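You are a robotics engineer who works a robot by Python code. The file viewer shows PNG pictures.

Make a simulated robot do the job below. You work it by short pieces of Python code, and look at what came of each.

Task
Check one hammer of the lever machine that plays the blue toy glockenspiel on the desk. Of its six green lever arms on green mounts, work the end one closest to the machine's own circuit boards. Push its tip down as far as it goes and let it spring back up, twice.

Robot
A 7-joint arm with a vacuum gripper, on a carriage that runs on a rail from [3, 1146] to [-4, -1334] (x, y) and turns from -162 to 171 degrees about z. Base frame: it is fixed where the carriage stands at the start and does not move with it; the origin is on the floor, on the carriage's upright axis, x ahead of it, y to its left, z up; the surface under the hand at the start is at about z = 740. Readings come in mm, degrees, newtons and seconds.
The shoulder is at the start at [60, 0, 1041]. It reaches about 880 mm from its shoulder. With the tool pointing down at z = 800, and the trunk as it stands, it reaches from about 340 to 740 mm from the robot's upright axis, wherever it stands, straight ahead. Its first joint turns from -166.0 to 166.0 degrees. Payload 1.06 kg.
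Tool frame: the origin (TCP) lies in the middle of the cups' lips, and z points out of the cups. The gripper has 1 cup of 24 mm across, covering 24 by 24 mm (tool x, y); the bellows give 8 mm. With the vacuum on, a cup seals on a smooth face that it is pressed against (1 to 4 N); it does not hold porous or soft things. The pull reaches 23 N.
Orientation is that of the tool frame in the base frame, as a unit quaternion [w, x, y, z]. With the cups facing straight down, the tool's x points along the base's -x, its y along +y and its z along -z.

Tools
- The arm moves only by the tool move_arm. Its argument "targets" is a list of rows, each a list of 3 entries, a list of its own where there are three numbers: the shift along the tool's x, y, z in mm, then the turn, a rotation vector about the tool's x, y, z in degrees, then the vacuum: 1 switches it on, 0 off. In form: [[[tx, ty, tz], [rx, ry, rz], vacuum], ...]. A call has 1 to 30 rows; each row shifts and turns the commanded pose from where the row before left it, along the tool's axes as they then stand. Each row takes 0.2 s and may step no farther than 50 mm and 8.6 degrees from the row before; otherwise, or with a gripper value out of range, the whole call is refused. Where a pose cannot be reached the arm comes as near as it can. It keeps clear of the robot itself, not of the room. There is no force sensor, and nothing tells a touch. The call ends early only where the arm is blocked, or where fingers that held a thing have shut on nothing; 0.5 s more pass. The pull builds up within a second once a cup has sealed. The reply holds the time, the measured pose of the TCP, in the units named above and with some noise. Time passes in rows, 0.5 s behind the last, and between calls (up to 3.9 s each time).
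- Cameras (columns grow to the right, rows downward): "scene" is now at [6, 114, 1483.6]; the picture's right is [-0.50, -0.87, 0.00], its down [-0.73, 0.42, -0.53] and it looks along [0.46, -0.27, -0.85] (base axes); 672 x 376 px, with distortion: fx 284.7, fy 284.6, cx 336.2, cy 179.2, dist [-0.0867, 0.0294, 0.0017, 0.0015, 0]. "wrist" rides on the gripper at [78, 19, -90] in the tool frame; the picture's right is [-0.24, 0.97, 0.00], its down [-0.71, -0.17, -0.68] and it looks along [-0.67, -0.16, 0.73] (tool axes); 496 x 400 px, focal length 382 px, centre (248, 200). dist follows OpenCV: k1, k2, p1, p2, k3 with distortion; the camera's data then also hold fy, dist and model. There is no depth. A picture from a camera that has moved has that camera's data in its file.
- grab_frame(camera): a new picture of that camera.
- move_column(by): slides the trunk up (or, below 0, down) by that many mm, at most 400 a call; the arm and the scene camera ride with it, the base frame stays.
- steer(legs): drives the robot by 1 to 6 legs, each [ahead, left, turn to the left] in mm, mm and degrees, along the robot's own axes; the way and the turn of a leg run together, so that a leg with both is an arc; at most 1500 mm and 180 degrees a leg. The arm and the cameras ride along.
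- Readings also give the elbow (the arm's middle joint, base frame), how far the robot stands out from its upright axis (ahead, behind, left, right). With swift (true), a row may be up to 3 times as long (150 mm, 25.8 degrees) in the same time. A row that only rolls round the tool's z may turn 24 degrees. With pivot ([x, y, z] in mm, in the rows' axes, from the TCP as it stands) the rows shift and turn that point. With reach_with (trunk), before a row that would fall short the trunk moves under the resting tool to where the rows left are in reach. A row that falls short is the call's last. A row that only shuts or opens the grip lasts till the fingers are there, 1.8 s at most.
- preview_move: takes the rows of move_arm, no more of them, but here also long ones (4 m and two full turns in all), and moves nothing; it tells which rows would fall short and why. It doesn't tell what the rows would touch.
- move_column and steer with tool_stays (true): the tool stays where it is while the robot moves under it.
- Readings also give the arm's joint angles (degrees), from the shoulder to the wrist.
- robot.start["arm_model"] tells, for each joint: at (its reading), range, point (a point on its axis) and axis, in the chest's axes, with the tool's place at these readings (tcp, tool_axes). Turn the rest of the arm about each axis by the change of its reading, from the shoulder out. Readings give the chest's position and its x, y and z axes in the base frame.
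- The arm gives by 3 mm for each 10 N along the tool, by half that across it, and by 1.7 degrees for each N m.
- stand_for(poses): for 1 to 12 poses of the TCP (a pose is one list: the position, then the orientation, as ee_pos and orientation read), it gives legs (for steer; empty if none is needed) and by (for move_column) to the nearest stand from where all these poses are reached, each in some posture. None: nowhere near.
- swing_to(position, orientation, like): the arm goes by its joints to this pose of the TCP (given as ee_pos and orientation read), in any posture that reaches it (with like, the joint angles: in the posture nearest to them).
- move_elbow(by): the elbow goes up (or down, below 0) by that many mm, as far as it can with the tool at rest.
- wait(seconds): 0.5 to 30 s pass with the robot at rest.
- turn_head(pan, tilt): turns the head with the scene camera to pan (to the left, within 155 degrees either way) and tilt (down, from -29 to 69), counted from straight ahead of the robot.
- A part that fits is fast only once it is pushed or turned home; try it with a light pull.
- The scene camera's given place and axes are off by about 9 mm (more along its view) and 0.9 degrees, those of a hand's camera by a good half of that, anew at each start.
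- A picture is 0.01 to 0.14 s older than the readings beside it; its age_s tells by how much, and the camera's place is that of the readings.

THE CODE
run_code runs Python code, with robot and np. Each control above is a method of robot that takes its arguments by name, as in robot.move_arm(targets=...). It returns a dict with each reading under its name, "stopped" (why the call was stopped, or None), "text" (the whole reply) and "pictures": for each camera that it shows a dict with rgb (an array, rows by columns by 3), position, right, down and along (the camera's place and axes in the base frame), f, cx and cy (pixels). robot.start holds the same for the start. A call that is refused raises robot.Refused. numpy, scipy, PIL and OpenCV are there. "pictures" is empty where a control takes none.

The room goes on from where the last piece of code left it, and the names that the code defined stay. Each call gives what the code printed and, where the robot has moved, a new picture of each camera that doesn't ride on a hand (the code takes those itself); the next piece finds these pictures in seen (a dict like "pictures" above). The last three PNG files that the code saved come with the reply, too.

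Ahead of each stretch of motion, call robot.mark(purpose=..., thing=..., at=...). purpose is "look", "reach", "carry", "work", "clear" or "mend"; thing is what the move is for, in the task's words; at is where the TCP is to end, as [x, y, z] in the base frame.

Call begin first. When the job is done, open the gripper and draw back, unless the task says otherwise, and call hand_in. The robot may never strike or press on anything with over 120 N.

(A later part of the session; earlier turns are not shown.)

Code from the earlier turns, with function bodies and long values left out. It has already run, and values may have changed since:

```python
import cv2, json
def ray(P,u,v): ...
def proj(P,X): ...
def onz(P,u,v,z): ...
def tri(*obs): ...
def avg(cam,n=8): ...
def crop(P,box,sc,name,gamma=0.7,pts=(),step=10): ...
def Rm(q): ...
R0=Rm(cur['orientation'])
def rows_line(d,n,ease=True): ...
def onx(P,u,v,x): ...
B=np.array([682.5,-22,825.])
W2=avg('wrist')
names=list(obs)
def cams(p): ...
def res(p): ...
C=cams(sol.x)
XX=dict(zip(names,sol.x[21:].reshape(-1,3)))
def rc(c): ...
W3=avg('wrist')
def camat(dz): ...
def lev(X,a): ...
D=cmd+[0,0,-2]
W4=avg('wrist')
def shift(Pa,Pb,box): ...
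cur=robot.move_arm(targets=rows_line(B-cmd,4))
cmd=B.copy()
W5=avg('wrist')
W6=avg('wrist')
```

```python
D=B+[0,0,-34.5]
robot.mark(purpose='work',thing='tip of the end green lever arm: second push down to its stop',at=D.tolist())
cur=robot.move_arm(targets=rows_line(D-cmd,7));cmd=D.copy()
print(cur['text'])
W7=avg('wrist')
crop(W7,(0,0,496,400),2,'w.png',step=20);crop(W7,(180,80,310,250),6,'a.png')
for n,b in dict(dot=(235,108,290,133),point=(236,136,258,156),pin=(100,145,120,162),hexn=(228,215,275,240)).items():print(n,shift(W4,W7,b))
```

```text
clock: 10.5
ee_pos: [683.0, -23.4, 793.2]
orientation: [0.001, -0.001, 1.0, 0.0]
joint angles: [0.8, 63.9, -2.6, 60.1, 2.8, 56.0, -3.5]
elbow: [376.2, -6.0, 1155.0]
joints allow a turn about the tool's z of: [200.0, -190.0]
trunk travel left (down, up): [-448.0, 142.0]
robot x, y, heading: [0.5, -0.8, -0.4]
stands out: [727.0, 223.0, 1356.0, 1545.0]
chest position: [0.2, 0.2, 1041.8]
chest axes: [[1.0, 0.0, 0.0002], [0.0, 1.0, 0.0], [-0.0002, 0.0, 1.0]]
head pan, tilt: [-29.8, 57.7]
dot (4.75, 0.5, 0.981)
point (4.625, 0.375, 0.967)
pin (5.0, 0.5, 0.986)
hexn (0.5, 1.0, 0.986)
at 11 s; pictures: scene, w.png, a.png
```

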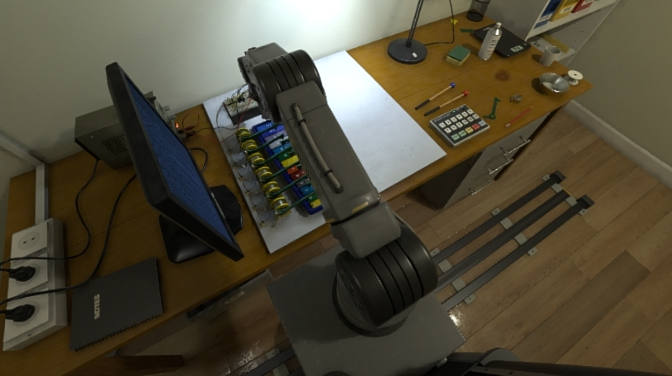

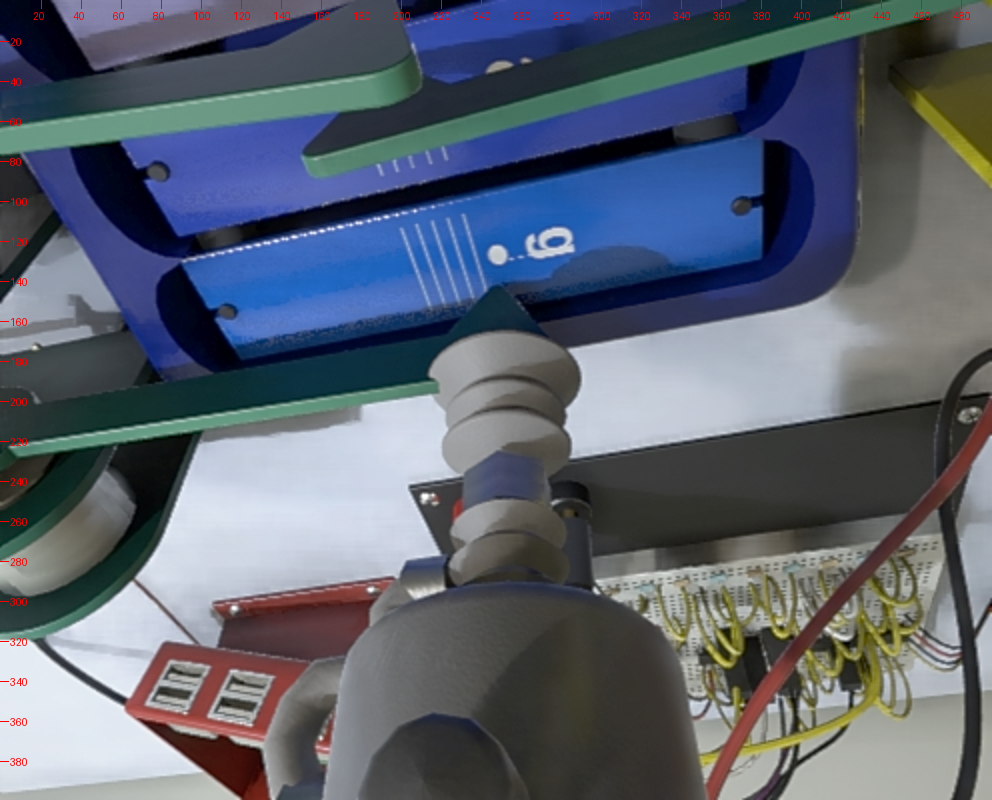

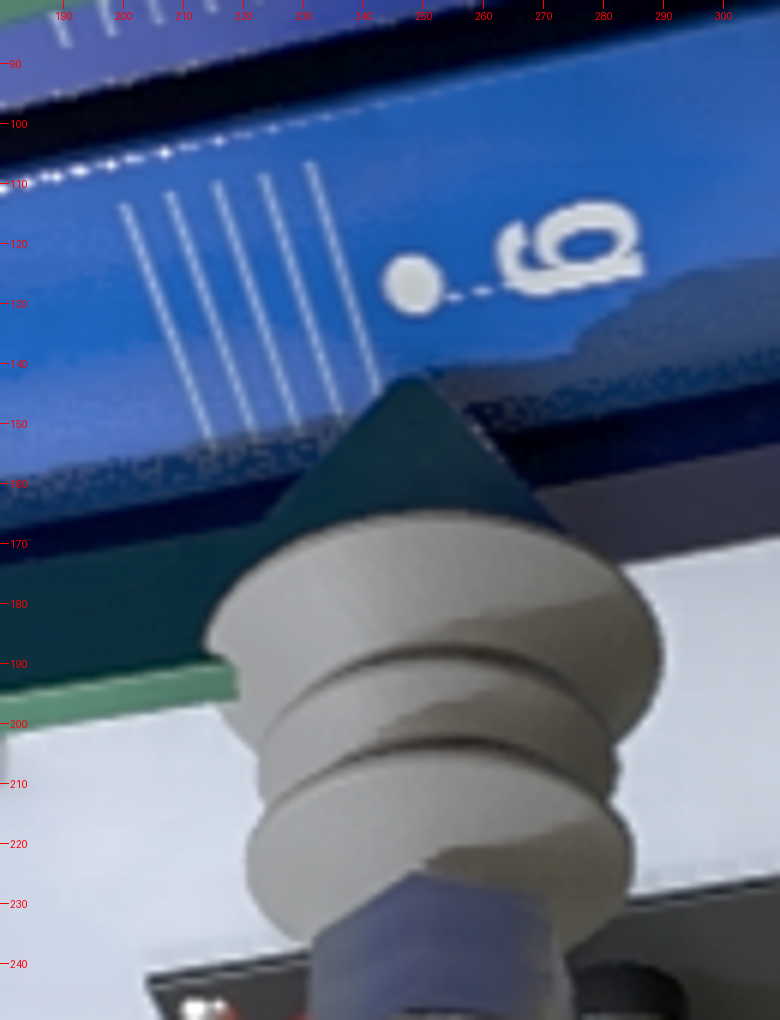

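```python
E=np.array([635,-45,930.])
robot.mark(purpose='clear',thing='end green lever arm: let it spring back up, second time',at=E.tolist())
n=9;t=np.linspace(0,1,n+1);s=(1-np.cos(np.pi*t))/2
h=np.clip((s-0.3)/0.7,0,1)**1.5
P=np.c_[cmd[0]+(E[0]-cmd[0])*h,cmd[1]+(E[1]-cmd[1])*h,cmd[2]+(E[2]-cmd[2])*s]
cur=robot.move_arm(targets=[[(R0.T@d).round(3).tolist(),[0,0,0],0] for d in np.diff(P,axis=0)]);cmd=E.copy()
print(cur['text'])
W8=avg('wrist')
Q=dict(C[2]);Q['position']=C[2]['position']+(E-B)
crop(W8,(0,0,496,400),3,'w.png',step=20,pts=[proj(Q,XX[n])-.5 for n in names])
```

```text
clock: 12.7
ee_pos: [634.3, -44.8, 930.6]
orientation: [0.0, -0.001, 1.0, 0.0]
joint angles: [2.7, 42.8, -3.0, 75.3, 2.3, 62.0, -5.9]
elbow: [311.4, -14.8, 1259.8]
joints allow a turn about the tool's z of: [200.0, -190.0]
trunk travel left (down, up): [-448.0, 142.0]
robot x, y, heading: [0.5, -0.8, -0.4]
stands out: [679.0, 223.0, 1356.0, 1545.0]
chest position: [0.3, 0.2, 1041.7]
chest axes: [[1.0, 0.0, 0.0], [0.0, 1.0, 0.0], [0.0, 0.0, 1.0]]
head pan, tilt: [-29.8, 57.7]
at 13 s; pictures: scene, w.png
```

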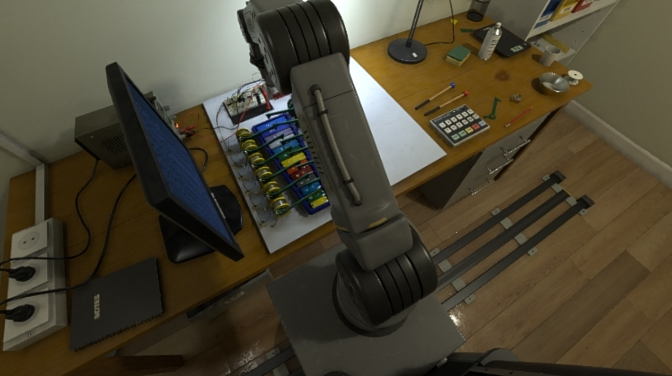

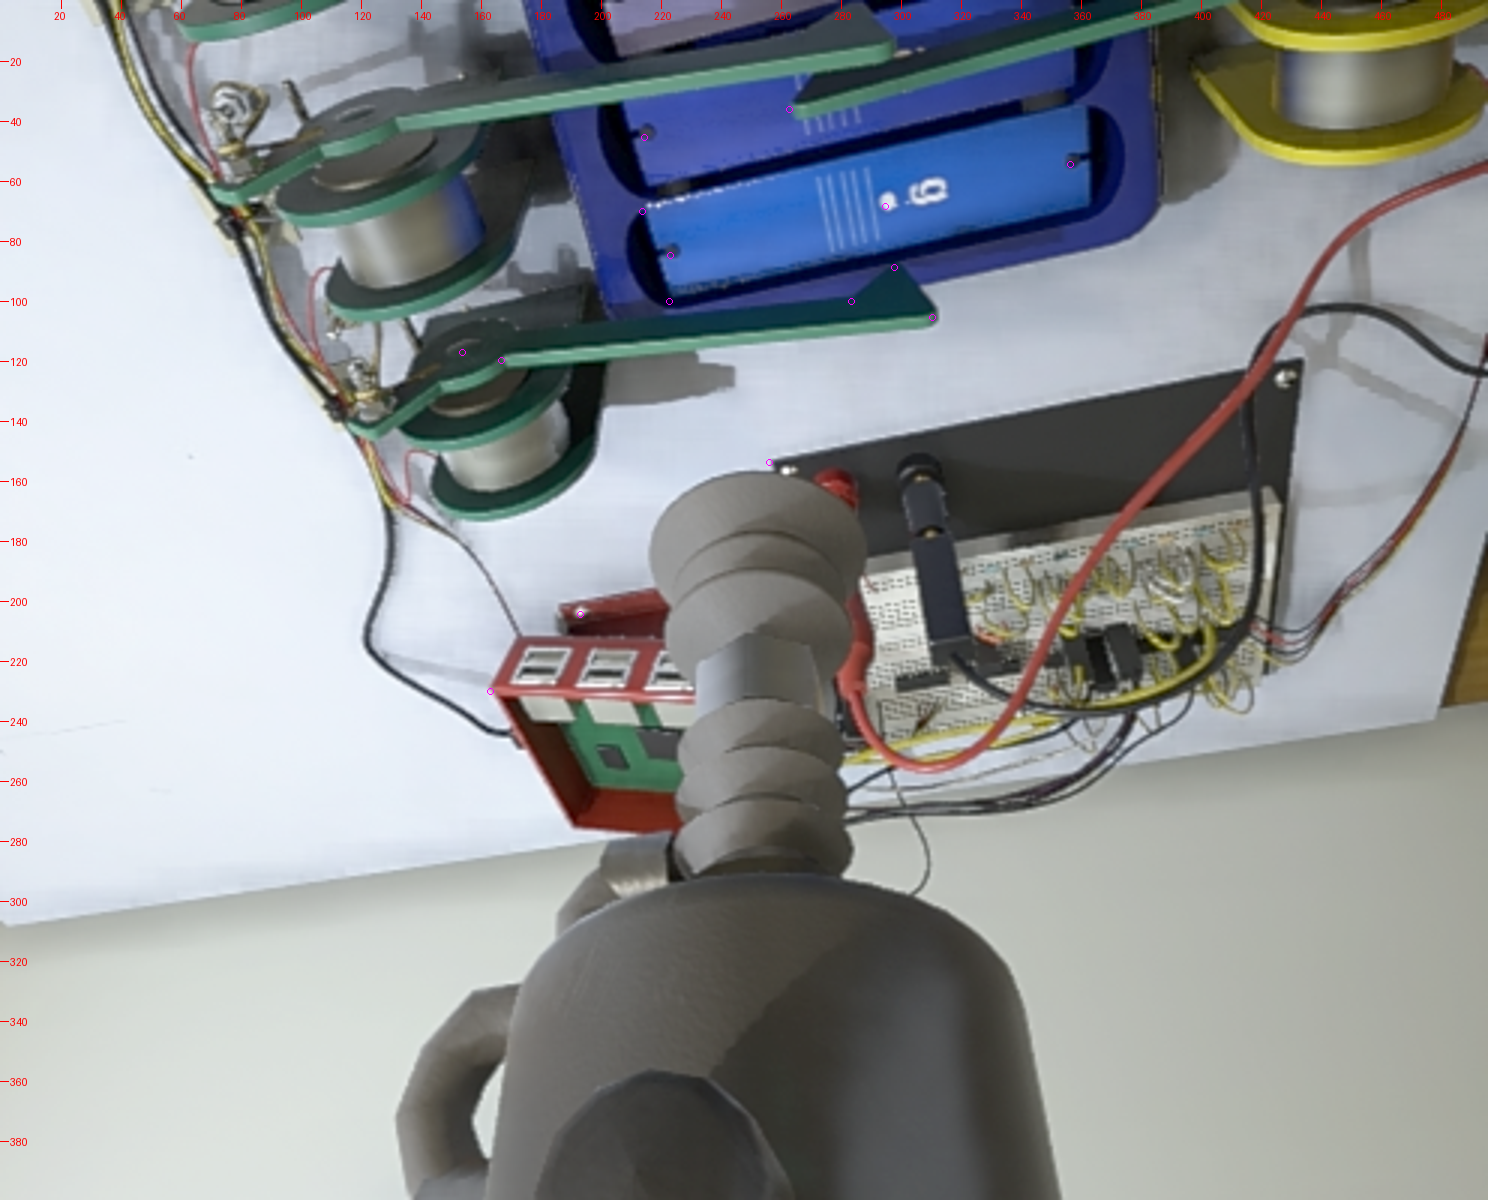

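Request:
hand_in()

```text
Handed in.
```

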